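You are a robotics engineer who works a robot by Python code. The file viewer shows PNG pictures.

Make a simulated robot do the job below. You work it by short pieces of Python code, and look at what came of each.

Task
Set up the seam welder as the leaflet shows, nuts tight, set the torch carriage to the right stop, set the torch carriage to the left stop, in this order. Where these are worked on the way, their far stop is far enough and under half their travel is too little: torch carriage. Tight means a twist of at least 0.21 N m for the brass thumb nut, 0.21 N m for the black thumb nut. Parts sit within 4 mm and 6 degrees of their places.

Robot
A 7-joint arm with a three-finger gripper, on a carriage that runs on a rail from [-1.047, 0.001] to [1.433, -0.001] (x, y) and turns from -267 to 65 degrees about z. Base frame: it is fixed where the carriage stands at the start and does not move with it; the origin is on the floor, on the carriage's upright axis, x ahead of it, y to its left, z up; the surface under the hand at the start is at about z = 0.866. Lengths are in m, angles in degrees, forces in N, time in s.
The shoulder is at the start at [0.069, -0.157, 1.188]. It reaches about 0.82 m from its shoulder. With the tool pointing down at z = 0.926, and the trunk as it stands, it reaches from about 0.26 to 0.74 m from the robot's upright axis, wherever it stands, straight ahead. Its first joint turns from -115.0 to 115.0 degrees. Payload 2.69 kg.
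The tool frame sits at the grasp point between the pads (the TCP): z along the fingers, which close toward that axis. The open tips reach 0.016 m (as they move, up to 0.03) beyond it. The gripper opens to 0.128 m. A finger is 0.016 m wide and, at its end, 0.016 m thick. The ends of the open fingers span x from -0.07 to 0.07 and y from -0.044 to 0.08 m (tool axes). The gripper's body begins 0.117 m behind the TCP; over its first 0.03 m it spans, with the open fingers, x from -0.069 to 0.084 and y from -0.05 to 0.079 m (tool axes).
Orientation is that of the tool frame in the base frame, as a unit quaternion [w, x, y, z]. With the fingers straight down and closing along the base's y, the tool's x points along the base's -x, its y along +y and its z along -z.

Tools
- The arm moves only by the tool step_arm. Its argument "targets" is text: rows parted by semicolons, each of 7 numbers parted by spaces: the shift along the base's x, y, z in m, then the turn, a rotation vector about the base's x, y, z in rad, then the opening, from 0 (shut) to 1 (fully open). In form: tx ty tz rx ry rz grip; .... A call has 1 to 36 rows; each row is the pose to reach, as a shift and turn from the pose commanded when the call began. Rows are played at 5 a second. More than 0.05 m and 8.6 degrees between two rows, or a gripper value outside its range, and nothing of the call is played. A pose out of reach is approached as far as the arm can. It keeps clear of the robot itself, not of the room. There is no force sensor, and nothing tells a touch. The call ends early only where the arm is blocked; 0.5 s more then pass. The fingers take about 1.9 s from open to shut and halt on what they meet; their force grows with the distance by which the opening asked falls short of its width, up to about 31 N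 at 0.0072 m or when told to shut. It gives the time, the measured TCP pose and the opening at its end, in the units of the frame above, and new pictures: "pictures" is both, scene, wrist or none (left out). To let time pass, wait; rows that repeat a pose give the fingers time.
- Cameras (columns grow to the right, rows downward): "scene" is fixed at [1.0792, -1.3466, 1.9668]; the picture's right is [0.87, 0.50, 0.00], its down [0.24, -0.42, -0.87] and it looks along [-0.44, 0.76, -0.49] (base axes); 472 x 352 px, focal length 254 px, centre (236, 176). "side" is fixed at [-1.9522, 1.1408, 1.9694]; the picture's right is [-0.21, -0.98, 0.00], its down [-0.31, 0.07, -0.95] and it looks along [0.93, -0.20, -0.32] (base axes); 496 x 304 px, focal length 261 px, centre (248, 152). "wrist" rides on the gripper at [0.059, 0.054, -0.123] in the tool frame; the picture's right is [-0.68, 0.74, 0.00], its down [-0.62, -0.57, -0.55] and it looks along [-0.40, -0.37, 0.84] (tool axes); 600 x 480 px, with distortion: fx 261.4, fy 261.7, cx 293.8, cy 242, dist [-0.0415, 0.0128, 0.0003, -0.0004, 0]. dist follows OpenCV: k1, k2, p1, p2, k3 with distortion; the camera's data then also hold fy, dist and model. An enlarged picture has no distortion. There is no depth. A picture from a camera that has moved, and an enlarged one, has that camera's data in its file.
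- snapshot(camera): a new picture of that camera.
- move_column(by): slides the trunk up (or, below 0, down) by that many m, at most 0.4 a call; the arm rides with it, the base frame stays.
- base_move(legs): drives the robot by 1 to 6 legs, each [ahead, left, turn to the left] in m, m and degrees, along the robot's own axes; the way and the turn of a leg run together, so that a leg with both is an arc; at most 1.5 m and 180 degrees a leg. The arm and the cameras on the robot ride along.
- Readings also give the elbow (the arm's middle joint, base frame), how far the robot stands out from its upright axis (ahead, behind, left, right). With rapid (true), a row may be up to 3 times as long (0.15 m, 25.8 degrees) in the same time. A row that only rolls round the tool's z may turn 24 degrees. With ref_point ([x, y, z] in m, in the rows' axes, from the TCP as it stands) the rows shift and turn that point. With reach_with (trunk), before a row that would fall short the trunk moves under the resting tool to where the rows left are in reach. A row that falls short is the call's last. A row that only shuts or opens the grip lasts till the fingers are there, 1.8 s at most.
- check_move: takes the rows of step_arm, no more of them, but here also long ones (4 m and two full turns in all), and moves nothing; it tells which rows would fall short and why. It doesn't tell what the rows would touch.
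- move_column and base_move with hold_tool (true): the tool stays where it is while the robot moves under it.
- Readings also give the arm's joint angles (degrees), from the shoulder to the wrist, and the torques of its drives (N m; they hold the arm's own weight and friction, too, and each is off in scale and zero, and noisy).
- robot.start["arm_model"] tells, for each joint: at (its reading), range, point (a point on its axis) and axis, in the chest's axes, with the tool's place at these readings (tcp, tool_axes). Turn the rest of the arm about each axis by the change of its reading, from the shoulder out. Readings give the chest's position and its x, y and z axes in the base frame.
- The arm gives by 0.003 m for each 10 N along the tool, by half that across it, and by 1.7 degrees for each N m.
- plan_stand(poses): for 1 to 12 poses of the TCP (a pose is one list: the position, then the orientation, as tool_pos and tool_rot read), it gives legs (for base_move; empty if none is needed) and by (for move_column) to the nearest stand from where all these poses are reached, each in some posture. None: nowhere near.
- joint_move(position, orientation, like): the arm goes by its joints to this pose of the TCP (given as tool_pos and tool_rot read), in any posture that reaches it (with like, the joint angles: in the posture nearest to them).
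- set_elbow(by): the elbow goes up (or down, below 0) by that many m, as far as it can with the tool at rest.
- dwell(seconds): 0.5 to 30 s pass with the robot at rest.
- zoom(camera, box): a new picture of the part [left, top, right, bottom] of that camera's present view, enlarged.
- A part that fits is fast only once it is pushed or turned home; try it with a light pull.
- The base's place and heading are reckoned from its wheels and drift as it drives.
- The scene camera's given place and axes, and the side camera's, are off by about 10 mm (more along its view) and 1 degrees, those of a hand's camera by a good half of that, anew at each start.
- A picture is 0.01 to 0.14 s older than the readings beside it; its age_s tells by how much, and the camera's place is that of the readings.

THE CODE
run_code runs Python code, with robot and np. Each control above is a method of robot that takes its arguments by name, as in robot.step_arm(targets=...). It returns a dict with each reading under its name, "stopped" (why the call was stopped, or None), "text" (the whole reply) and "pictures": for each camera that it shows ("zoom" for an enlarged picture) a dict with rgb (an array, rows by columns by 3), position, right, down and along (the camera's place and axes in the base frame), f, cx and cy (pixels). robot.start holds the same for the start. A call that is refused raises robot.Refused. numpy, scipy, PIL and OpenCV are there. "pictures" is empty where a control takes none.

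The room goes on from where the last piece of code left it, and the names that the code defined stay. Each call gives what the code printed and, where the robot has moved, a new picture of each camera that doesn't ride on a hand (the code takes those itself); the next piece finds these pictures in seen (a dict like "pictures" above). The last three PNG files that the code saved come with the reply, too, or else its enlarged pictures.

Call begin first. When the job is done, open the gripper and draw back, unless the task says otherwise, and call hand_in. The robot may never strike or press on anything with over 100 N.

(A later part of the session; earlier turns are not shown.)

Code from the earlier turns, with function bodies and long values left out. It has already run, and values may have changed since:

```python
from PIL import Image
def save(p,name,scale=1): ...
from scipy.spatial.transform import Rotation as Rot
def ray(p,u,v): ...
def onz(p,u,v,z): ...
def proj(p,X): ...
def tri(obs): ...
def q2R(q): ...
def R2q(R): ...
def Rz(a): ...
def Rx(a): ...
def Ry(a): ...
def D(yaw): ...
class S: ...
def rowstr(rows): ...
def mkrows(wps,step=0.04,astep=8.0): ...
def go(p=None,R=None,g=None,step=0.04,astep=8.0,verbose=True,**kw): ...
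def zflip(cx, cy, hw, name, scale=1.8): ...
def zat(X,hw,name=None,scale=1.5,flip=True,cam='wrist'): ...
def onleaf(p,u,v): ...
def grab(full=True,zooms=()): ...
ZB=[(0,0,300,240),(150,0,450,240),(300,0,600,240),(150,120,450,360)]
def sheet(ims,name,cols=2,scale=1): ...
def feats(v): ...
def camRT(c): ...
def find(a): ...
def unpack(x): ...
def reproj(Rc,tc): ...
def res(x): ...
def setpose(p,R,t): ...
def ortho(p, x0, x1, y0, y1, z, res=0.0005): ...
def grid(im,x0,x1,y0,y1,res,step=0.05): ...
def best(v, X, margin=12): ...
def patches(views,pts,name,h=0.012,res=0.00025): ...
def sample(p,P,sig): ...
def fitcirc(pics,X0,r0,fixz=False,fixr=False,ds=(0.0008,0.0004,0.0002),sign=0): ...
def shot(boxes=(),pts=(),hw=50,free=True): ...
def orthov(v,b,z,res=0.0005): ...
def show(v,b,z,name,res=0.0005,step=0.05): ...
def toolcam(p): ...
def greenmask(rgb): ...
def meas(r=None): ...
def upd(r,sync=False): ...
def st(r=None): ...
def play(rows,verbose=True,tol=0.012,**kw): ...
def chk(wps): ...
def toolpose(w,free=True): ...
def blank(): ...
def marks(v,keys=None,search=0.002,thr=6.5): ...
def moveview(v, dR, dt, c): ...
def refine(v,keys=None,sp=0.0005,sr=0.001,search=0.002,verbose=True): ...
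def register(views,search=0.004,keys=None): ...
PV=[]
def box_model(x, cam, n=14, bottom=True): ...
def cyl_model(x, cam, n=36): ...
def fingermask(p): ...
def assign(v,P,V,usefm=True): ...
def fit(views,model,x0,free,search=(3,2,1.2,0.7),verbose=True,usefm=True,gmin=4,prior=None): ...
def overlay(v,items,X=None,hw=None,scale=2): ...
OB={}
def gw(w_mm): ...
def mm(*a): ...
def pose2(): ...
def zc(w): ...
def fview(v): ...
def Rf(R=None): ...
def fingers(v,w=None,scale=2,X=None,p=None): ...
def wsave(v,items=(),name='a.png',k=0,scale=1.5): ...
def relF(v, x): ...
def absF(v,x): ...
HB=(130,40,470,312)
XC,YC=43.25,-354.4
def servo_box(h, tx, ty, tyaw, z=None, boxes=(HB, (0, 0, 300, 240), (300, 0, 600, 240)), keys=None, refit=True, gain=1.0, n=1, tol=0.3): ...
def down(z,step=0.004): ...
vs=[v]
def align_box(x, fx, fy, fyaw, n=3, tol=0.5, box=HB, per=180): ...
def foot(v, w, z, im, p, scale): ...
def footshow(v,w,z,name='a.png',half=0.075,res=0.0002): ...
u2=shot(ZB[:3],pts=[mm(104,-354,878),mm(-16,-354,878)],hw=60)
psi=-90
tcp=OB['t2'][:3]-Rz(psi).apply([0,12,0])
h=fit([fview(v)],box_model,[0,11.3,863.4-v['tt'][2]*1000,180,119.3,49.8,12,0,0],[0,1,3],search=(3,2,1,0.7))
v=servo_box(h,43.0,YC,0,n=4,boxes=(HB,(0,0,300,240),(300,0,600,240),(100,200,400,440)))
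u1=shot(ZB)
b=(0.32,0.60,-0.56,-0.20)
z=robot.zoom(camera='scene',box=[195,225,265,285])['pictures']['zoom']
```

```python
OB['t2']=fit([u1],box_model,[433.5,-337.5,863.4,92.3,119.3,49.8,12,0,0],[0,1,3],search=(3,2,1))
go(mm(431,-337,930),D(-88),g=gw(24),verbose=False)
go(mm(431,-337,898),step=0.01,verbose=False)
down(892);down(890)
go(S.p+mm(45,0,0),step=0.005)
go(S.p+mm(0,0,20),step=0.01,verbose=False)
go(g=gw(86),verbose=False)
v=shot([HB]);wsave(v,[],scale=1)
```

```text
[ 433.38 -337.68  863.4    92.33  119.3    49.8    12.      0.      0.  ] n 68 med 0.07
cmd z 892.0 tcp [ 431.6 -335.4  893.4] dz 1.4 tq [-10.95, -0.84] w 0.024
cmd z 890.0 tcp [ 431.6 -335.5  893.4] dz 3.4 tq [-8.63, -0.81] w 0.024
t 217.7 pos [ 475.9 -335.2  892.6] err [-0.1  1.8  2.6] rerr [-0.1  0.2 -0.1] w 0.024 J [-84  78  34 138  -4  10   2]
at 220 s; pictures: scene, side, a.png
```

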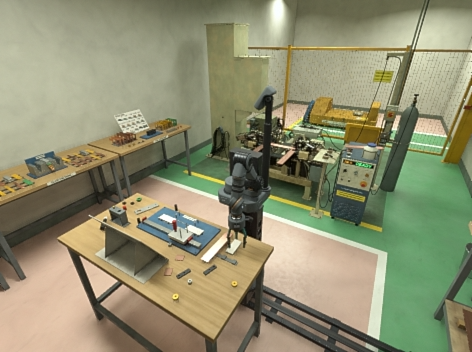

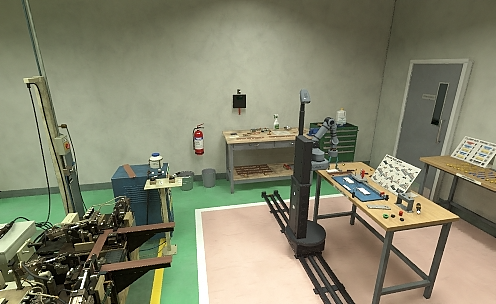

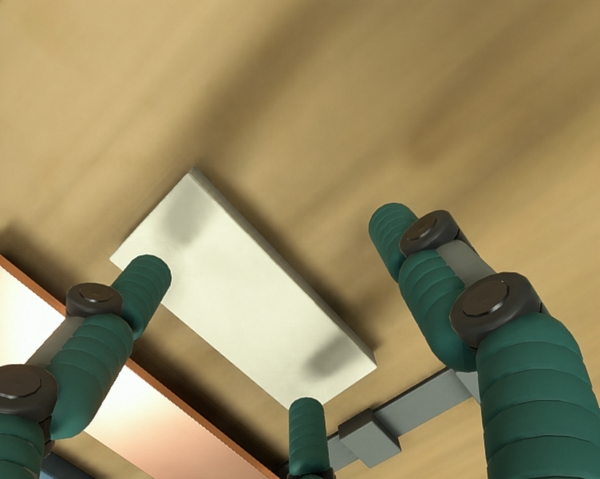

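```python
b=(0.34,0.54,-0.44,-0.24)
Image.fromarray(grid(orthov(v,b,0.8634,0.0003),*b,0.0003,0.02)).save('a.png')
def findbox(v,x0,rng=30,yr=10):
    bst=None
    for dx in np.arange(-rng,rng+1,5):
      for dy in (-6,0,6):
        for da in np.arange(-yr,yr+1,5):
            x=np.array(x0,float);x[0]+=dx;x[1]+=dy;x[3]+=da
            xi=x.copy();xi[4:6]-=6;xo=x.copy();xo[4:6]+=6;p=v['Z'][0]
            s=(sample(p,box_model(xi,p['position'])[0][:56],1.0)[:,2]-sample(p,box_model(xo,p['position'])[0][:56],1.0)[:,2]).mean()
            if bst is None or s>bst[0]: bst=(s,x)
    return fit([v],box_model,bst[1],[0,1,3],search=(4,3,2,1))
OB['t2']=findbox(v,OB['t2']+[15,0,0,0,0,0,0,0,0])
```

```text
[ 458.14 -338.71  863.4    92.62  119.3    49.8    12.      0.      0.  ] n 61 med 0.10
at 220 s; pictures: a.png
```

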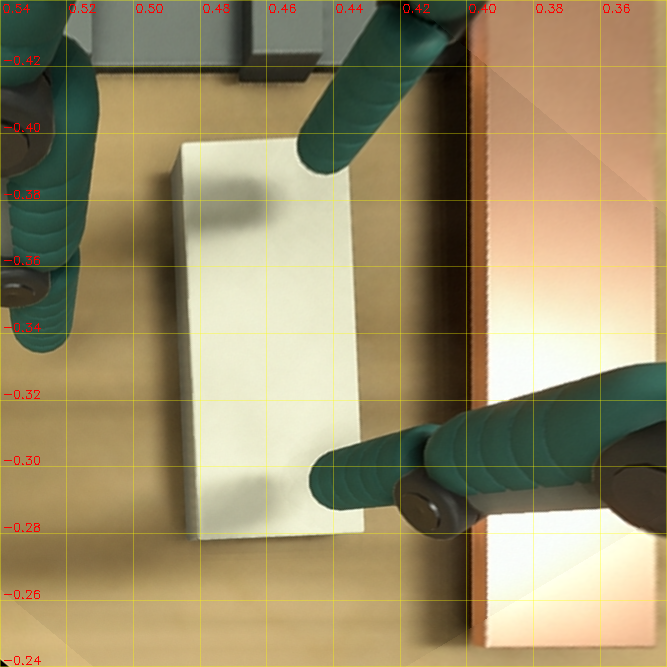

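```python
def smooth(p=None,R=None,vmax=0.025,amax=6.0):
    p1=S.p if p is None else np.array(p,float);R1=R or S.R;dr=(R1*S.R.inv()).as_rotvec()
    n=max(2,int(np.ceil(np.pi/2*max(np.linalg.norm(p1-S.p)/vmax,np.degrees(np.linalg.norm(dr))/amax))))
    s=(1-np.cos(np.pi*np.arange(1,n+1)/n))/2
    return [(S.p+(p1-S.p)*a,Rot.from_rotvec(dr*a)*S.R,S.g) for a in s]
def carry(p=None,R=None,vmax=0.025,amax=6.0,dw=1.5):
    w0=S.last['gripper_width'];rows=smooth(p,R,vmax,amax)
    if len(rows)>36:
        p1=rows[-1][0];R1=rows[-1][1];carry((S.p+p1)/2,Rot.from_rotvec((R1*S.R.inv()).as_rotvec()/2)*S.R,vmax,amax,dw);return carry(p1,R1,vmax,amax,dw)
    r=play(rows,verbose=False)
    if abs(r['gripper_width']-w0)*1000>dw: st(r);raise RuntimeError('grip changed from %.4f'%w0)
    return r
psi=OB['t2'][3]-180;tcp=OB['t2'][:3]-Rz(psi).apply([0,12,0])
go(mm(tcp[0],tcp[1],908),D(psi),verbose=False)
v=align_box(OB['t2'],0,12,0,tol=0.8)
down(881.0)
go(S.p+Rf().apply(mm(0,0.8,0)),g=gw(77),verbose=False)
go(g=gw(60))
v=shot([HB]);h=fit([fview(v)],box_model,[0,11.3,863.4-v['tt'][2]*1000,180,119.3,49.8,12,0,0],[0,1,3],search=(3,2,1,0.7))
carry(np.r_[S.p[:2],0.915],vmax=0.008)
v=shot([HB]);h=fit([fview(v)],box_model,h,[0,1,3],search=(1.5,1,0.7))
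carry(mm(440,-400,950));carry(R=D(-180));st()
carry(mm(300,-344,955));carry(mm(43,-344,955));carry(mm(42,-344,916));st()
v=servo_box(h,43.0,YC,0,n=4,boxes=(HB,(0,0,300,240),(300,0,600,240),(100,200,400,440)))
wsave(v,[(box_model,absF(v,h))])
```

```text
part [ 458.8  -338.43   92.43] d [ 0.24 -0.59] -0.08
cmd z 881.0 tcp [ 447.4 -337.9  881.6] dz 0.6 tq [-11.49, -0.38] w 0.0853
t 223.4 pos [ 446.7 -338.5  881.8] err [-0.3  0.7  0.8] rerr [ 0.   0.  -0.1] w 0.0717 J [-81  81  36 140  -1   5  -6]
[  0.57  11.32 -18.41 180.09 119.3   49.8   12.     0.     0.  ] n 46 med 0.07
[  0.68  11.21 -18.41 180.22 119.3   49.8   12.     0.     0.  ] n 46 med 0.05
t 231.8 pos [ 441.2 -399.   951.1] err [1.2 1.  1.1] rerr [-0.  -0.1  0.1] w 0.0717 J [-81  82  30 123  -8  32  79]
t 238.7 pos [  43.1 -344.4  916.3] err [ 1.1 -0.4  0.3] rerr [-0.1  0.2  0.2] w 0.0717 J [-39 103  44 102 -10  40  14]
obj [  42.73 -354.47  897.91    0.28   -0.14    0.16] d [ 0.27  0.07 -0.28] tcp z 916.3 h [  0.49  11.24 180.07]
obj [  42.81 -354.23  898.45   -0.26   -0.17    0.14] d [ 0.19 -0.17  0.26] tcp z 916.8 h [  0.5   11.23 180.09]
obj [  42.68 -354.45  898.82   -0.27   -0.16    0.15] d [0.32 0.05 0.27] tcp z 917.2 h [  0.47  11.24 180.09]
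obj [  43.73 -353.99  898.13    0.24   -0.12    0.23] d [-0.73 -0.41 -0.24] tcp z 916.5 h [  0.48  11.23 180.07]
at 241 s; pictures: scene, side, a.png
```

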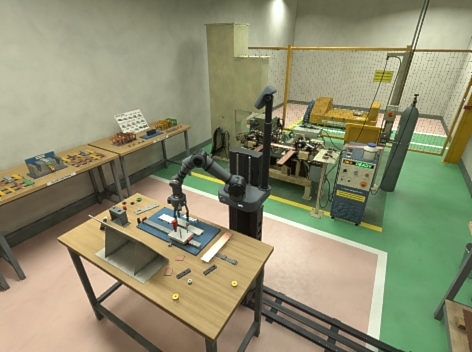

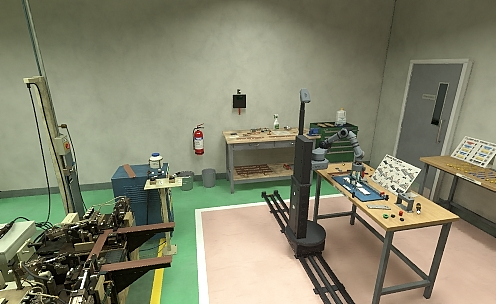

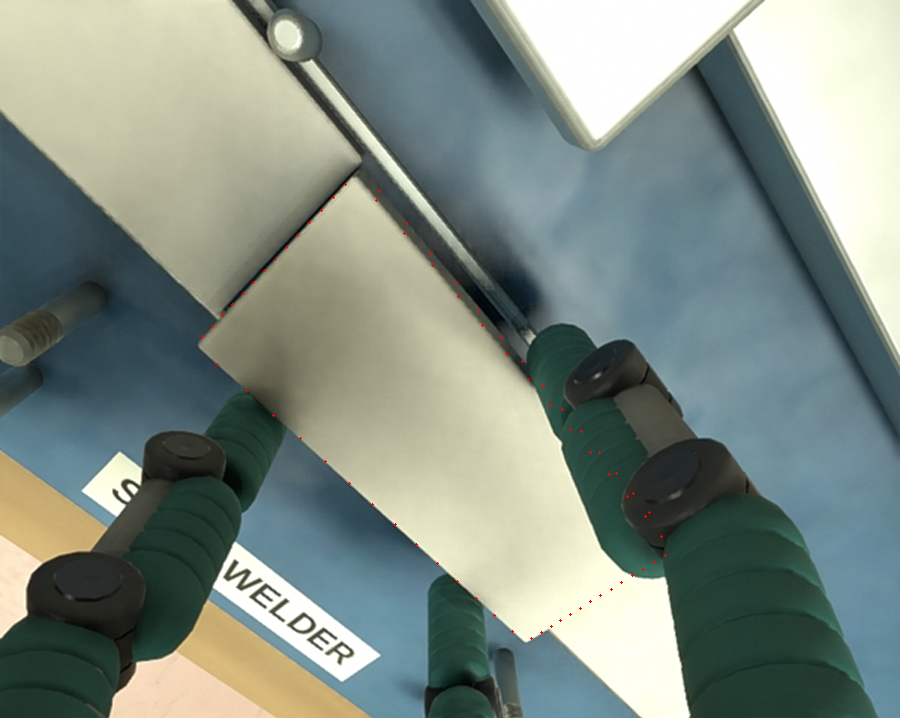

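```python
BX=(HB,(0,0,300,240),(100,200,400,440))
down(911.5)
v=servo_box(h,43.0,YC,0,n=2,gain=0.5,boxes=BX,tol=0.4)
if down(907)<1.8:
    down(903.5)
    v=servo_box(h,43.0,YC,0,n=2,gain=0.5,boxes=BX,tol=0.3)
    down(901);down(899)
v=shot(BX,free=False);refine(v,verbose=False);a=absF(v,h);print(np.round(a[[0,1,2,3,7,8]],2));wsave(v,[],scale=1)
```

```text
cmd z 911.5 tcp [  42.5 -343.2  911.3] dz -0.2 tq [-16.1, -3.61] w 0.0717
obj [  42.48 -354.76  893.14    0.24   -0.05    0.18] d [ 0.52  0.36 -0.24] tcp z 911.5 h [  0.5   11.24 180.11]
obj [  43.21 -354.49  893.16    0.28   -0.19    0.2 ] d [-0.21  0.09 -0.28] tcp z 911.5 h [  0.5   11.26 180.12]
cmd z 907.0 tcp [  44.1 -343.1  907.8] dz 0.8 tq [-15.6, -3.62] w 0.0717
cmd z 903.5 tcp [  42.5 -342.8  903.7] dz 0.2 tq [-15.77, -3.53] w 0.0717
obj [  42.97 -354.72  885.2    -0.23   -0.02    0.14] d [0.03 0.32 0.23] tcp z 903.6 h [  0.5   11.21 180.08]
obj [  43.14 -354.69  885.4    -0.21   -0.02    0.13] d [-0.14  0.29  0.21] tcp z 903.8 h [  0.48  11.24 180.08]
cmd z 901.0 tcp [  43.1 -343.2  901.6] dz 0.6 tq [-16.01, -3.5] w 0.0717
cmd z 899.0 tcp [  42.3 -342.2  899.7] dz 0.7 tq [-15.81, -3.42] w 0.0717
[  42.76 -353.85  881.21    0.22   -0.      0.11]
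at 245 s; pictures: scene, side, a.png
```

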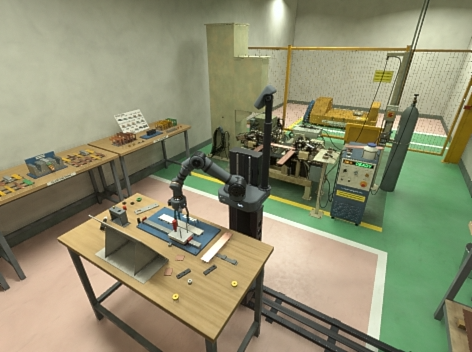

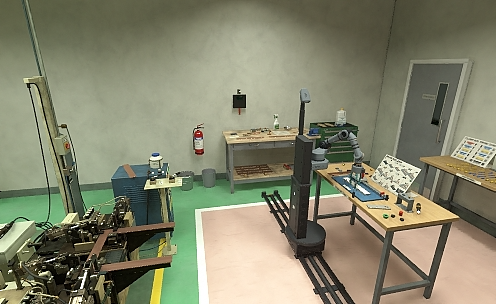

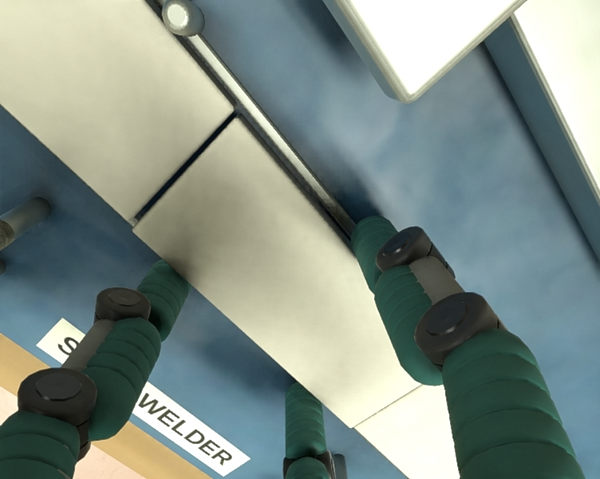

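```python
down(898)
go(g=gw(77),verbose=False);go(S.p+[0,0,0.06],step=0.01,verbose=False)
go(mm(60,-330,1040),g=1.0,verbose=False)
u1=shot(ZB[:3]);refine(u1)
OB['T2']=fit([u1],box_model,[43,-354.4,880,0,119.2,49.8,12,0,0],[0,1,3],search=(1.5,1,0.7))
b=(-0.16,0.25,-0.40,-0.31);im1=grid(orthov(u1,b,0.8798,0.0004),*b,0.0004,0.02)
go(mm(250,-380,1060),D(-110),verbose=False)
TV=[]
for p,R in [(mm(300,-570,1040),D(-110)),(mm(310,-590,960),D(-130)),(mm(330,-600,930),D(-90))]:
    go(p,R,verbose=False);TV.append(shot(pts=[mm(229,-571,857),mm(246,-681,857)],hw=60))
for k,g in dict(tab1=[229,-571,857.5,24.5,49.6,39.5,6,0,0],tab2=[245.7,-681,857.5,119.6,49.6,39.5,6,0,0]).items():
    OB[k]=fit(TV[1:],box_model,g,[0,1,2,3,4,5,6],search=(2,1.2,0.7))
Image.fromarray(im1).save('a.png')
sheet([wsave(TV[2],[(box_model,OB['tab1'])],None,0,1),wsave(TV[1],[(box_model,OB['tab2'])],None,1,1)],'b.png')
```

```text
cmd z 898.0 tcp [  42.7 -342.7  898.5] dz 0.5 tq [-15.42, -3.3] w 0.0717
 refine n 5 dt [0.41 0.12 0.11] dr [-0.01  0.02  0.03] rms 0.041
[  42.53 -354.38  880.      0.29  119.2    49.8    12.      0.      0.  ] n 57 med 0.09
[ 224.89 -571.9   853.42   24.4    49.91   38.42    8.84    0.      0.  ] n 159 med 0.05
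[ 242.19 -683.55  853.59  119.54   49.61   39.11    7.37    0.      0.  ] n 143 med 0.05
at 255 s; pictures: scene, side, a.png, b.png
```

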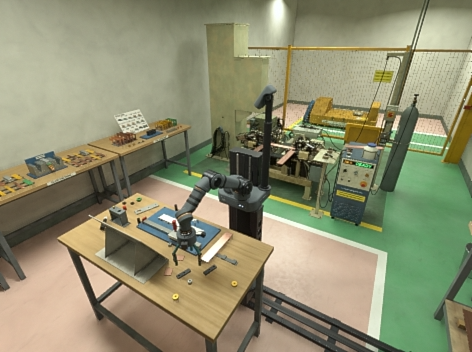

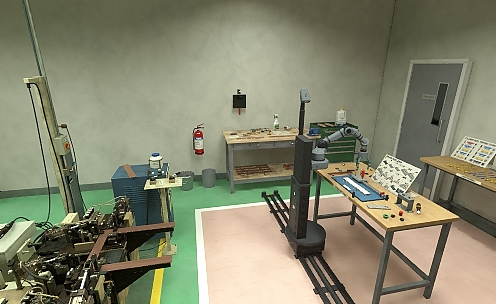

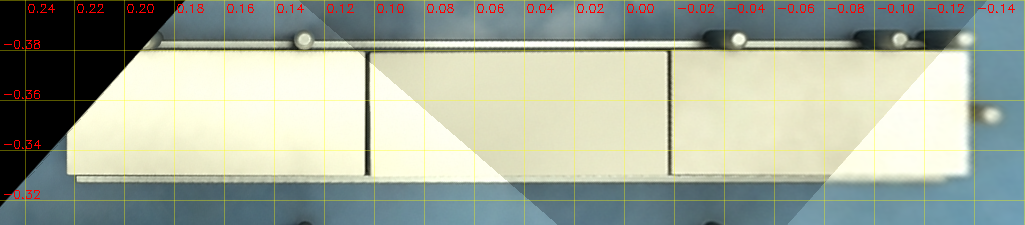

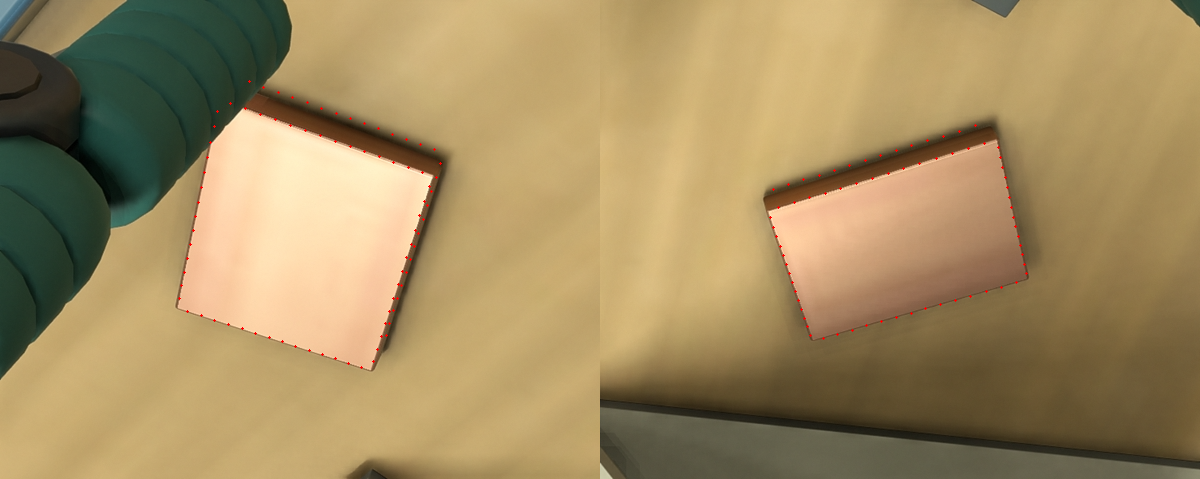

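```python
for k,g in dict(tab1=[229,-571,857,24.5,49.6,39.0,5,0,0],tab2=[245.7,-681,857,119.6,49.6,39.0,5,0,0]).items():
    OB[k]=fit(TV+PV[4:]+PV[:2],box_model,g,[0,1,2,3,4,5],search=(2,1.2,0.7))
OB['tab1'][2]=857;OB['tab1'][:2]=[228.6,-571]
psi=-65.5;tcp=OB['tab1'][:3]
go(mm(290,-590,960),D(psi),g=gw(60),verbose=False)
go(mm(tcp[0],tcp[1],950),verbose=False);go(mm(tcp[0],tcp[1],897),verbose=False)
TB=(190,100,410,276)
v=align_box(OB['tab1'],0,0.5,90,tol=0.8,box=TB)
down(884);down(880.0);down(879)
go(g=gw(52),verbose=False)
go(g=gw(38))
v=shot([TB],free=False);print(v['tt']*1000);h=fit([fview(v)],box_model,[0,-1,857-v['tt'][2]*1000,90,49.6,39,5,0,0],[0,1,3],search=(3,2,1,0.7))
wsave(fview(v),[(box_model,h)],scale=1.5)
```

```text
[ 225.85 -571.64  853.84   24.31   50.     38.27    5.      0.      0.  ] n 525 med 0.18
[ 242.44 -683.5   852.81  119.51   49.69   39.99    5.      0.      0.  ] n 468 med 0.17
part [ 227.17 -571.04   24.31] d [-2.42 -0.99] -0.27
part [ 227.38 -571.11   24.37] d [0.13 0.35] -0.11
cmd z 884.0 tcp [ 227.1 -571.8  883.9] dz -0.1 tq [-16.2, -3.66] w 0.0598
cmd z 880.0 tcp [ 226.2 -571.1  880.7] dz 0.7 tq [-16.39, -3.69] w 0.0604
cmd z 879.0 tcp [ 226.9 -571.1  880.4] dz 1.4 tq [-16.36, -3.72] w 0.0603
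t 262.2 pos [ 227.1 -570.5  880. ] err [0.9 1.5 1. ] rerr [-0.1  0.1 -0.2] w 0.0462 J [-41  64  55  87 -12  45 -59]
[ 226.9073 -570.8506  879.5631]
[ -0.14  -0.08 -22.56  89.27  49.6   39.     5.     0.     0.  ] n 48 med 0.07
at 262 s; pictures: scene, side, a.png
```

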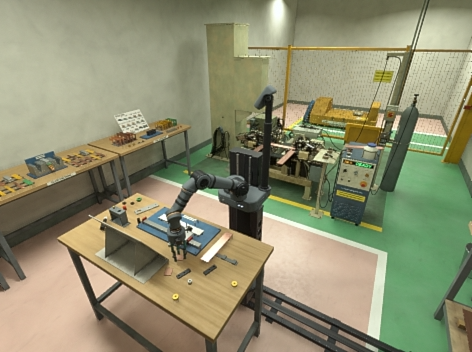

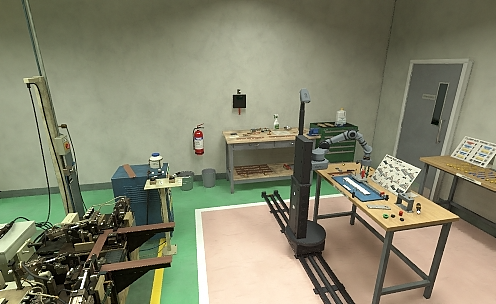

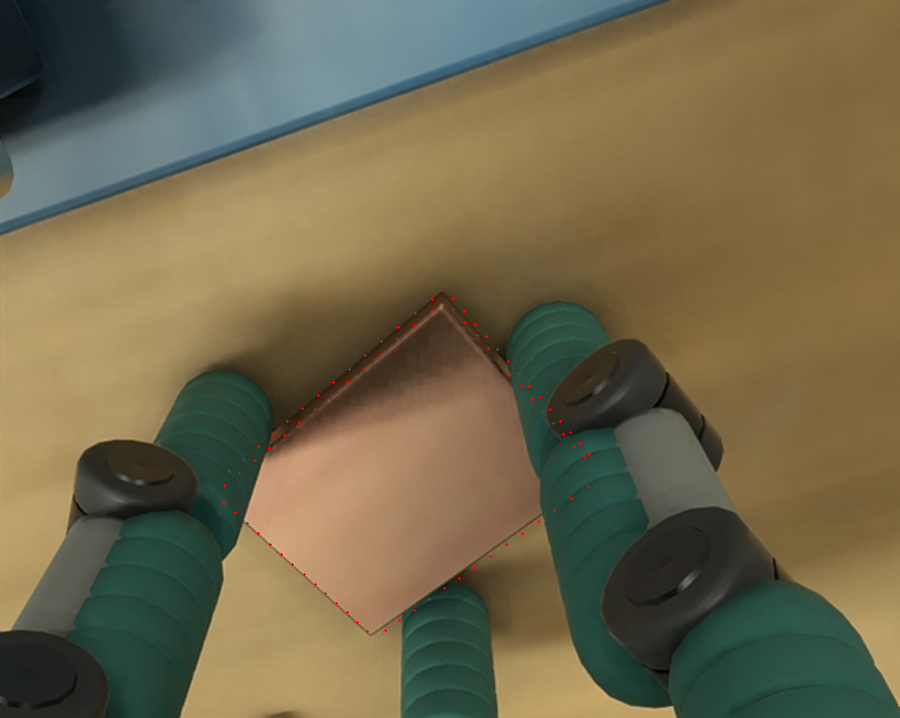

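```python
h=fit([fview(v)],box_model,[0,-1,-24.5,89.5,49.8,38.5,5,0,0],[0,1,2,3],search=(2,1,0.7))
go(np.r_[S.p[:2],0.888],step=0.002)
v2=shot([TB]);h2=fit([fview(v2)],box_model,h,[0,1,2,3],search=(2,1,0.7))
r=robot.dwell(seconds=10);upd(r);st()
v3=shot([TB]);h3=fit([fview(v3)],box_model,h,[0,1,2,3],search=(2,1,0.7))
sheet([wsave(fview(u),[(box_model,h)],None,scale=1.1) for u in (v2,v3)],'a.png')
```

```text
[  0.57  -1.76 -25.81  89.36  49.8   38.5    5.     0.     0.  ] n 50 med 0.08
t 263.5 pos [ 227.3 -571.3  888.6] err [1.1 0.7 0.6] rerr [-0.3  0.  -0.2] w 0.0462 J [-41  64  53  87 -12  46 -60]
[  0.09  -1.07 -24.63  89.04  49.8   38.5    5.     0.     0.  ] n 49 med 0.09
t 273.5 pos [ 227.2 -571.5  888.4] err [1.  0.5 0.4] rerr [-0.3  0.  -0.2] w 0.0462 J [-41  64  53  87 -12  46 -60]
[  0.1   -1.08 -24.6   89.02  49.8   38.5    5.     0.     0.  ] n 49 med 0.09
at 274 s; pictures: scene, side, a.png
```

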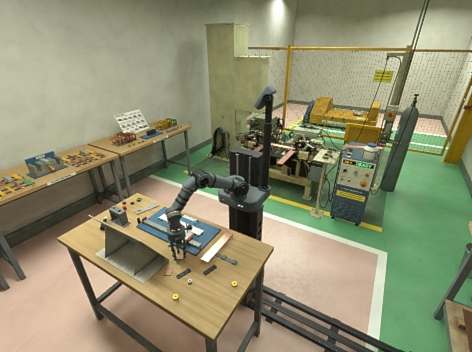

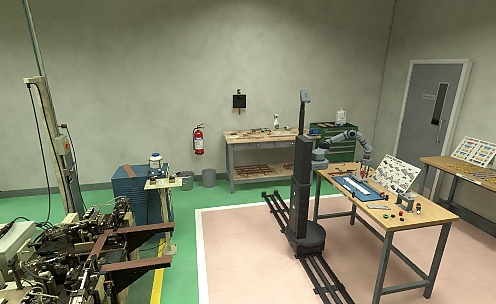

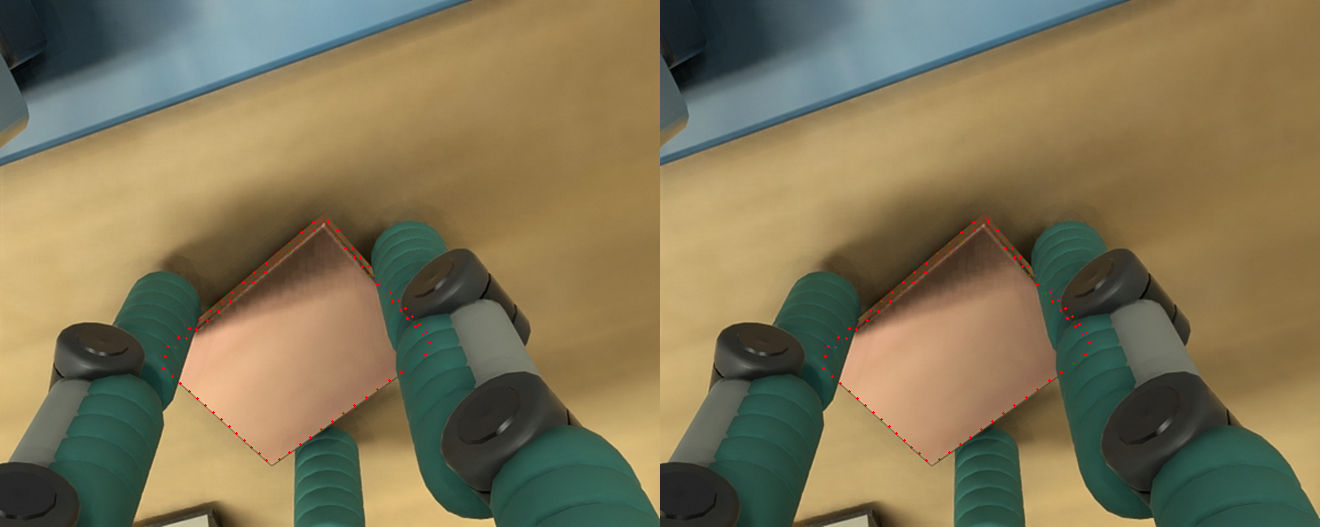

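```python
h=h3.copy()
carry(mm(235,-571,945),vmax=0.012,dw=0.7);carry(mm(305,-545,950),vmax=0.015,dw=0.7);carry(mm(310,-400,950),D(0),vmax=0.015,amax=4,dw=0.7);carry(mm(204,-353,945),vmax=0.015,dw=0.7)
carry(mm(202.5,-353.5,920),vmax=0.01,dw=0.7);st()
BX=(TB,(0,0,300,240),(300,0,600,240),(150,180,450,420))
v=servo_box(h,203.3,YC,90,n=3,gain=0.7,boxes=BX,tol=0.4)
wsave(v,[(box_model,absF(v,h))])
```

```text
t 287.0 pos [ 203.7 -353.1  920.6] err [1.2 0.4 0.6] rerr [ 0.3 -0.1 -0.1] w 0.0462 J [ -45   92   30  134   -5   19 -142]
obj [ 204.35 -354.86  896.04   88.96   -0.08   -0.29] d [-1.05  0.46  1.04] tcp z 920.7 h [ 0.24 -1.45 89.08]
obj [ 203.44 -353.61  896.37   89.95   -0.08   -0.17] d [-0.14 -0.79  0.05] tcp z 921.0 h [ 0.28 -1.18 89.2 ]
obj [ 202.95 -354.94  895.87   90.     -0.08   -0.24] d [ 0.35  0.54 -0.  ] tcp z 920.5 h [ 0.25 -1.19 89.24]
at 289 s; pictures: scene, side, a.png
```

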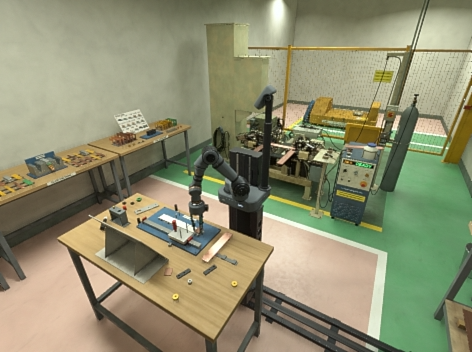

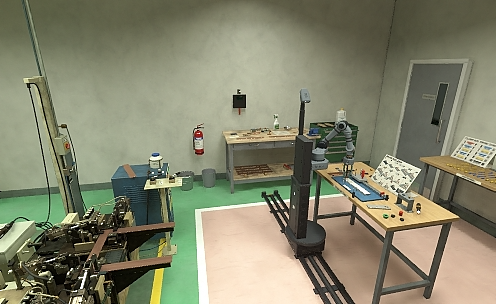

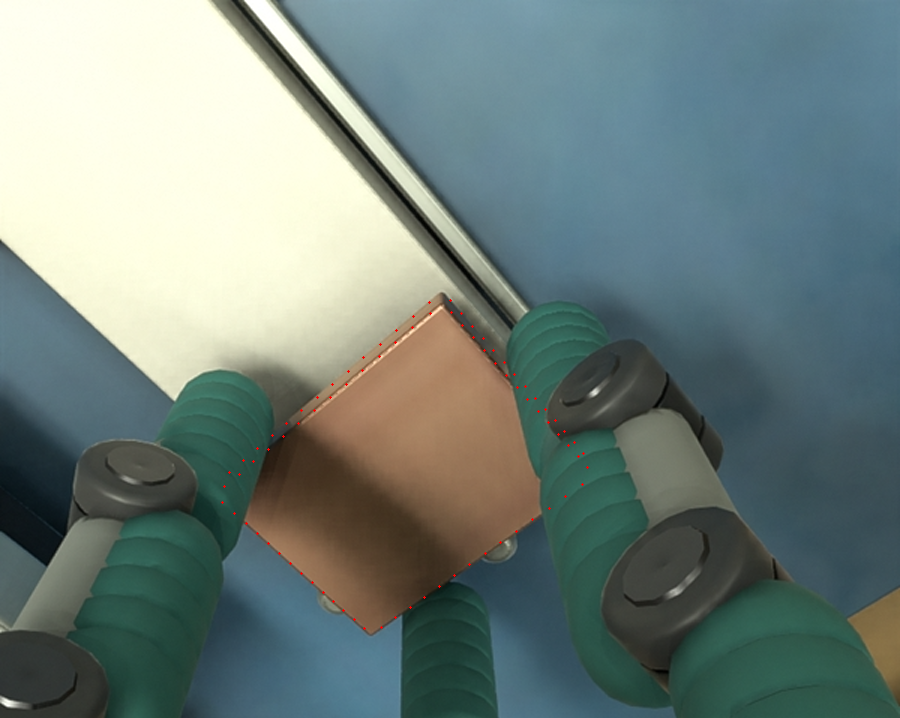

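```python
down(913,0.002);down(910.5,0.002);down(909,0.002)
go(S.p+mm(0.8,0,0.3),verbose=False)
v=shot(BX,free=False);refine(v);h=fit([fview(v)],box_model,h,[0,1,3],search=(1.5,1,0.7));print(absF(v,h))
go(g=gw(52),verbose=False);go(S.p+[0,0,0.03],step=0.006,verbose=False)
go(mm(200,-330,1030),D(-47),g=1.0,verbose=False)
u1=shot(ZB[:3],pts=[mm(203,-354,885)],hw=50);refine(u1)
OB['TAB1']=fit([u1],box_model,[203.5,-354.4,885,90,49.8,38.5,5,0,0],[0,1,3],search=(1.5,1,0.7))
wsave(u1,[(box_model,OB['TAB1'])],k=3)
```

```text
cmd z 913.0 tcp [ 202.7 -353.7  913.8] dz 0.8 tq [-11.46, -1.75] w 0.0462
cmd z 910.5 tcp [ 202.2 -353.8  910.7] dz 0.2 tq [-11.93, -1.77] w 0.0462
cmd z 909.0 tcp [ 202.6 -354.5  910.6] dz 1.6 tq [-11.32, -1.93] w 0.0462
 refine n 3 dt [-0.03  0.7   1.19] dr [ 0.   -0.03  0.  ] rms 0.049
[  0.2   -1.21 -24.6   89.15  49.8   38.5    5.     0.     0.  ] n 49 med 0.11
[ 204.3493 -354.0911  885.7212   89.9024   49.8      38.5       5.       -0.0127   -0.1402]
 refine n 11 dt [-0.33 -0.3   0.71] dr [ 0.   -0.04  0.02] rms 0.07
[ 203.92 -354.44  885.     89.83   49.8    38.5     5.      0.      0.  ] n 70 med 0.06
at 295 s; pictures: scene, side, a.png
```

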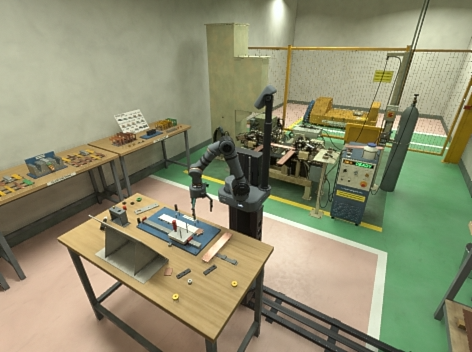

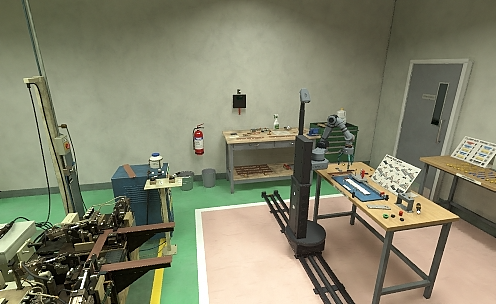

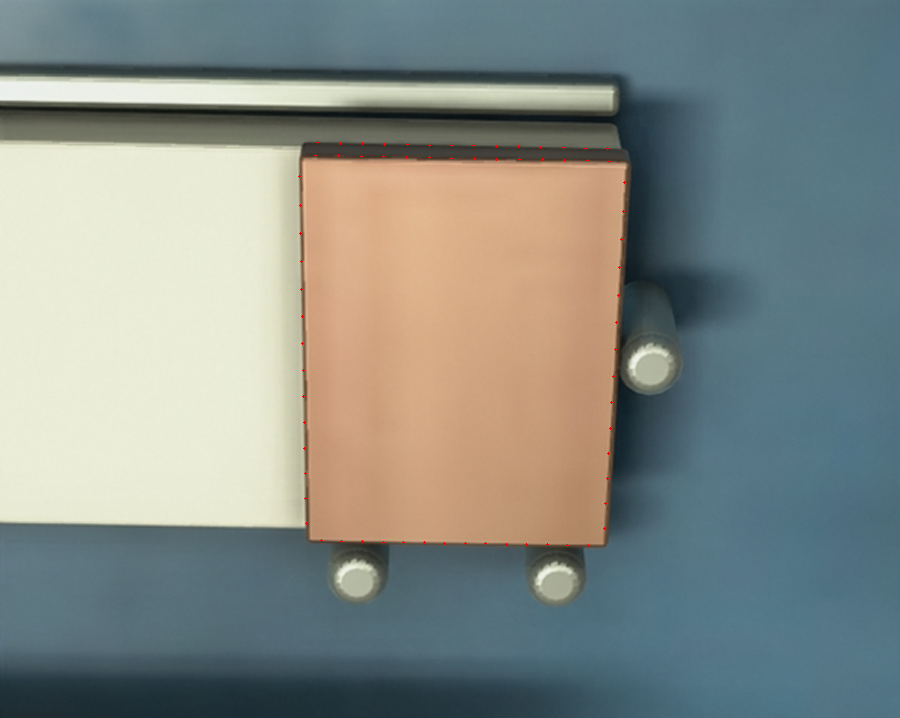

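```python
OB['tab2']=np.array([244.6,-681.3,856.3,119.6,49.8,38.5,5,0,0])
go(mm(300,-400,1060),D(-150.4),verbose=False)
go(mm(320,-620,1040),g=gw(58),verbose=False)
go(mm(320,-690,930),verbose=False)
v=shot([HB]);OB['tab2']=fit([v],box_model,OB['tab2'],[0,1,3],search=(3,2,1,0.7))
tcp=OB['tab2'][:3]-Rz(-150.4).apply([0,-28,0]);print(tcp)
go(mm(tcp[0]+25,tcp[1],900),step=0.02)
z=robot.zoom(camera='scene',box=[140,215,220,285])['pictures']['zoom'];save(z,'b.png',2)
z=robot.zoom(camera='side',box=[370,135,420,185])['pictures']['zoom'];save(z,'c.png',2)
```

```text
[ 244.5  -682.11  856.3   119.67   49.8    38.5     5.      0.      0.  ] n 74 med 0.18
[ 258.333  -706.4541  856.3   ]
t 301.6 pos [ 283.9 -705.3  900. ] err [0.6 1.1 0. ] rerr [0.2 0.1 0.1] w 0.0578 J [-22  29  69  48 -21  75  31]
at 302 s; pictures: scene, side, b.png, c.png
```

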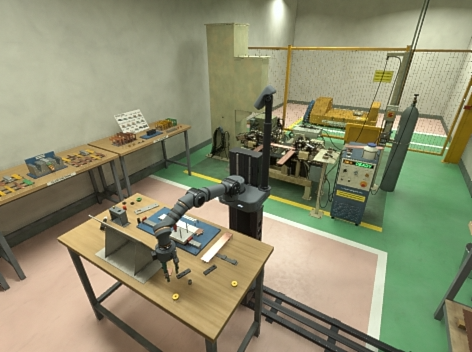

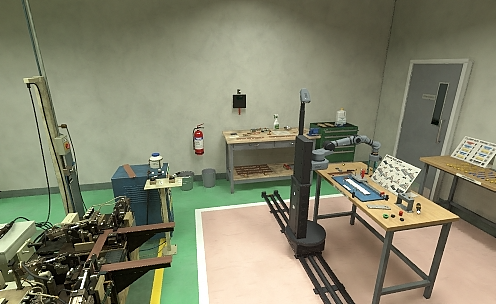

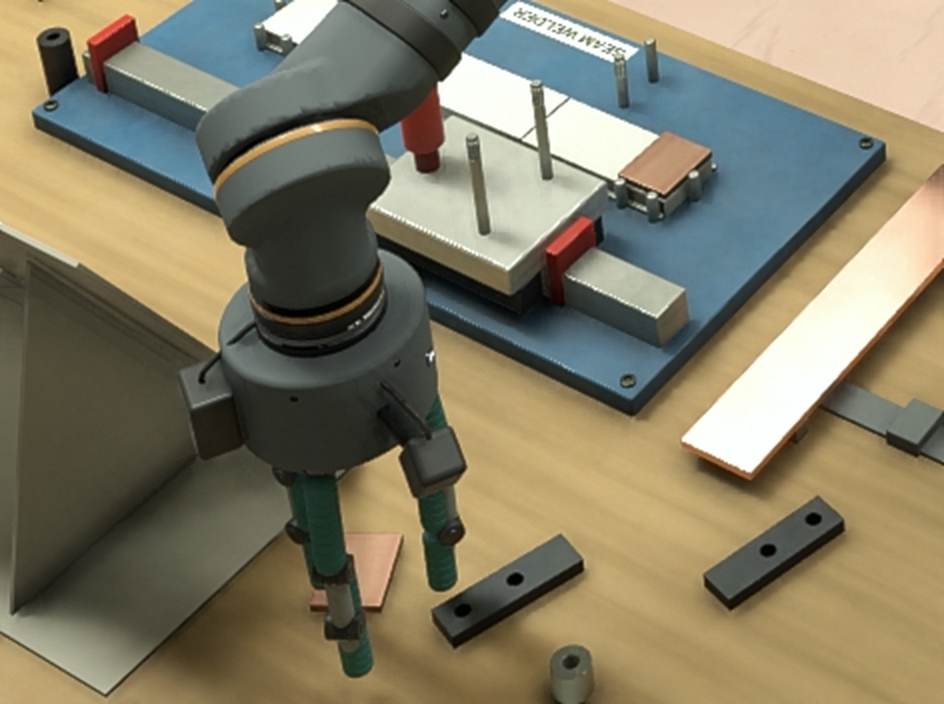

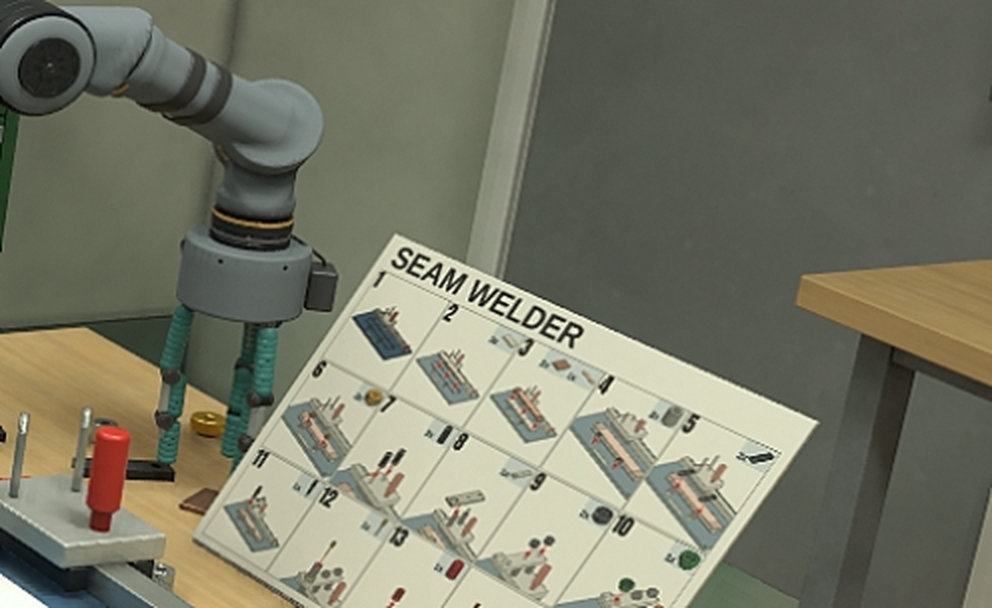

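```python
go(mm(tcp[0],tcp[1],897),step=0.01,verbose=False)
v=align_box(OB['tab2'],0,-28,90,tol=1.0,box=(150,100,410,308),n=2)
down(884);down(880.0)
go(g=gw(52),verbose=False);go(g=gw(42))
go(S.p+mm(0,0,0.7),verbose=False)
carry(S.p+mm(3,25,0),vmax=0.008);carry(S.p+mm(8,45,0),vmax=0.008)
go(g=gw(58),verbose=False);go(S.p+mm(0,0,17),step=0.01,verbose=False)
OB['tab2'][:2]+=[11,70]
v=shot([HB]);OB['tab2']=fit([v],box_model,OB['tab2'],[0,1,3],search=(5,3,2,1,0.7));wsave(v,[(box_model,OB['tab2'])],scale=1.2)
```

```text
part [ 245.42 -682.67  119.11] d [ 0.21 -2.11] -0.52
part [ 245.31 -681.86  119.01] d [-0.56  0.83] -0.13
cmd z 884.0 tcp [ 258.2 -707.3  885. ] dz 1.0 tq [-18.87, -5.06] w 0.0578
cmd z 880.0 tcp [ 258.  -707.7  881. ] dz 1.0 tq [-19.19, -4.44] w 0.0578
t 311.1 pos [ 258.8 -708.   881.3] err [ 0.8 -0.3  1.3] rerr [-0.1  0.2  0.1] w 0.0467 J [-19  29  72  46 -20  73  30]
[ 256.77 -611.98  856.3   118.84   49.8    38.5     5.      0.      0.  ] n 64 med 0.10
at 316 s; pictures: scene, side, a.png
```

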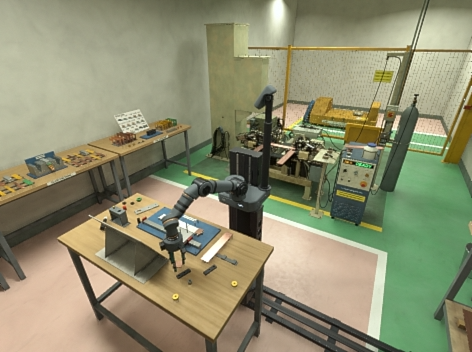

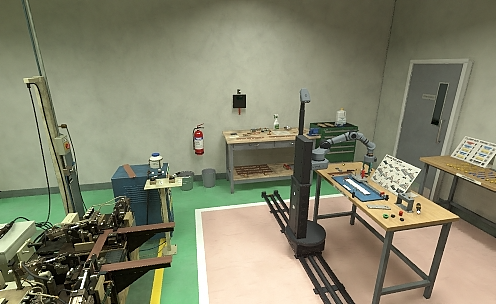

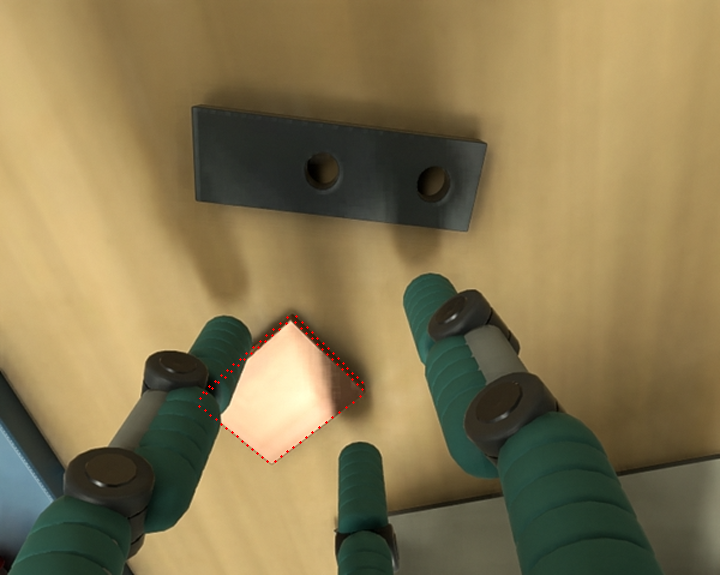

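```python
def grip_tab(x):
    v=align_box(x,0,0.5,90,tol=0.8,box=TB)
    down(884);down(880.0);down(879)
    go(g=gw(52),verbose=False);go(g=gw(38))
    go(np.r_[S.p[:2],0.890],step=0.002)
    v=shot([TB]);return v,fit([fview(v)],box_model,[0,-1.2,-24.6,89.5,49.8,38.5,5,0,0],[0,1,3],search=(2,1,0.7))
go(mm(256.5,-612,898),verbose=False)
v,h=grip_tab(OB['tab2'])
wsave(fview(v),[(box_model,h)],scale=1)
chk([(mm(310,-480,950),D(-151)),(mm(310,-480,950),D(-70)),(mm(310,-480,950),D(0)),(mm(250,-345,950),D(0)),(mm(-117,-353,950),D(0)),(mm(-117,-353,909),D(0))])
```

```text
part [ 256.54 -612.67  120.33] d [-1.12 -1.71] 1.18
part [ 256.62 -611.83  119.89] d [0.08 0.98] -0.24
part [ 255.59 -612.9   119.69] d [ 0.39 -1.19] -0.43
cmd z 884.0 tcp [ 256.4 -612.6  884.2] dz 0.2 tq [-17.35, -4.28] w 0.0574
cmd z 880.0 tcp [ 256.5 -613.   880.8] dz 0.8 tq [-17.76, -3.95] w 0.0574
cmd z 879.0 tcp [ 256.7 -612.8  880.2] dz 1.2 tq [-17.19, -4.05] w 0.0574
t 322.6 pos [ 256.9 -613.4  880.7] err [1.1 0.5 1.7] rerr [ 0.  -0.   0.3] w 0.0466 J [-42  59  60  74 -14  53  28]
t 324.3 pos [ 257.3 -612.9  890.7] err [1.5 1.  0.7] rerr [ 0.  -0.   0.3] w 0.0466 J [-42  59  58  75 -14  54  28]
[  0.01  -0.88 -24.6   89.91  49.8   38.5    5.     0.     0.  ] n 50 med 0.08
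every row is in reach
at 324 s; pictures: scene, side, a.png
```

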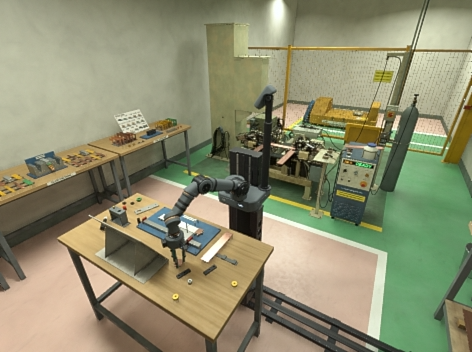

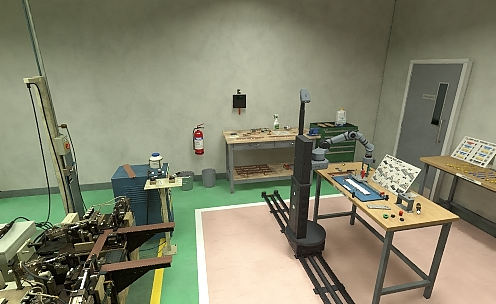

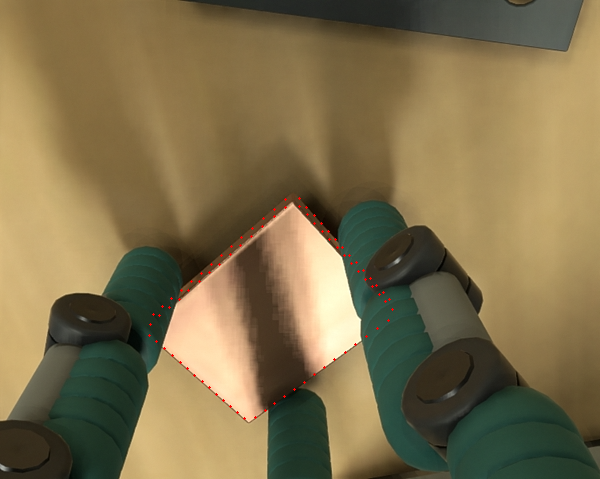

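```python
k=dict(vmax=0.015,amax=4,dw=0.7)
carry(mm(265,-600,950),**k);carry(mm(315,-520,950),**k);carry(mm(315,-410,950),D(-50),**k);carry(mm(250,-348,955),**k);carry(mm(60,-348,955),**k);carry(mm(-110,-353,945),**k);carry(R=D(0),**k);st()
carry(mm(-116.5,-353.5,920),vmax=0.01,dw=0.7);st()
v=servo_box(h,-116.8,YC,90,n=3,gain=0.7,boxes=BX,tol=0.4)
wsave(v,[(box_model,absF(v,h))],scale=1.2)
```

```text
t 352.2 pos [-109.5 -352.6  946.5] err [0.5 0.4 1.5] rerr [ 0.   0.  -0.3] w 0.0461 J [  11   57   41   96  -13   50 -172]
t 353.7 pos [-115.1 -353.2  921.2] err [1.4 0.3 1.2] rerr [-0.   0.   0.1] w 0.0461 J [  12   57   45   95  -12   46 -172]
obj [-114.16 -355.35  896.55   90.     -0.01    0.  ] d [-2.64  0.95 -0.  ] tcp z 921.1 h [ 0.12 -1.41 89.94]
obj [-116.61 -354.89  896.47   90.05   -0.01   -0.05] d [-0.19  0.49 -0.05] tcp z 921.1 h [ 0.1  -1.42 89.99]
obj [-116.55 -354.95  896.23   90.12    0.01   -0.04] d [-0.25  0.55 -0.12] tcp z 920.8 h [ 0.09 -1.41 90.07]
at 355 s; pictures: scene, side, a.png
```

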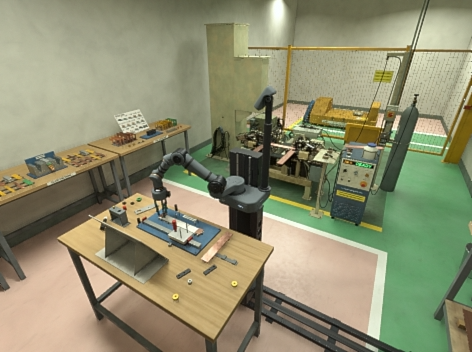

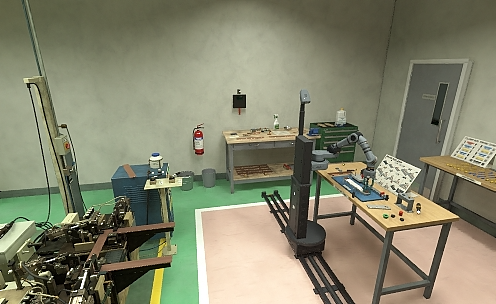

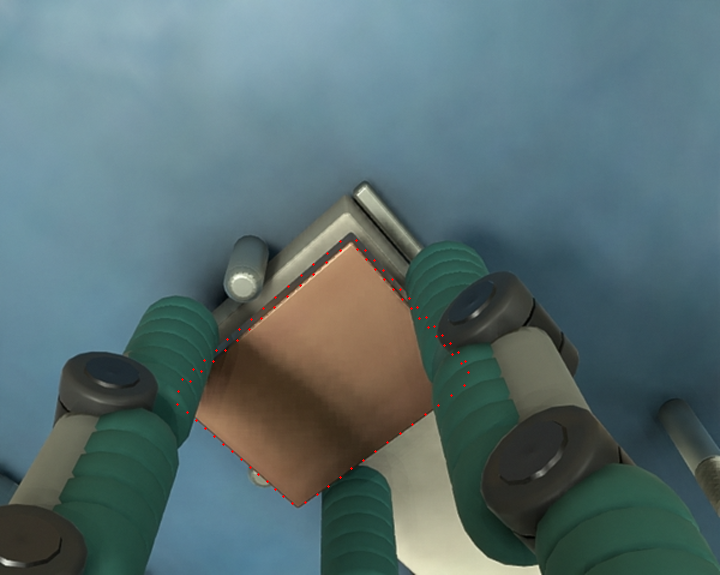

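```python
down(913,0.002);down(910.5,0.002);down(909,0.002)
go(S.p+mm(-1.0,0,0.3),verbose=False)
v=shot(BX,free=False);refine(v);h=fit([fview(v)],box_model,h,[0,1,3],search=(1.5,1,0.7));print(absF(v,h))
if absF(v,h)[2]<886.5:
    go(g=gw(52),verbose=False);go(S.p+[0,0,0.03],step=0.006,verbose=False)
    go(mm(-110,-330,1030),D(-47),g=1.0,verbose=False)
    u1=shot(ZB[:3],pts=[mm(-117,-354,885)],hw=50);refine(u1)
    OB['TAB2']=fit([u1],box_model,[-117.3,-354.4,885,90,49.8,38.5,5,0,0],[0,1,3],search=(1.5,1,0.7))
    wsave(u1,[(box_model,OB['TAB2'])],k=3,scale=1.2)
```

```text
cmd z 913.0 tcp [-117.3 -352.1  913.5] dz 0.5 tq [-16.0, -3.94] w 0.0461
cmd z 910.5 tcp [-116.8 -352.7  911.5] dz 1.0 tq [-15.97, -3.78] w 0.0461
cmd z 909.0 tcp [-117.3 -351.7  910.5] dz 1.5 tq [-15.98, -3.87] w 0.0461
 refine n 2 dt [ 1.32 -0.26  0.31] dr [-0. -0. -0.] rms 0.016
[  0.07  -1.1  -24.6   90.03  49.8   38.5    5.     0.     0.  ] n 49 med 0.15
[-117.2967 -353.4761  886.1954   90.1233   49.8      38.5       5.       -0.0772    0.0447]
 refine n 3 dt [ 0.95 -0.43  0.14] dr [-0.02 -0.03 -0.01] rms 0.03
[-117.51 -354.21  885.     89.21   49.8    38.5     5.      0.      0.  ] n 70 med 0.11
at 361 s; pictures: scene, side, a.png
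```

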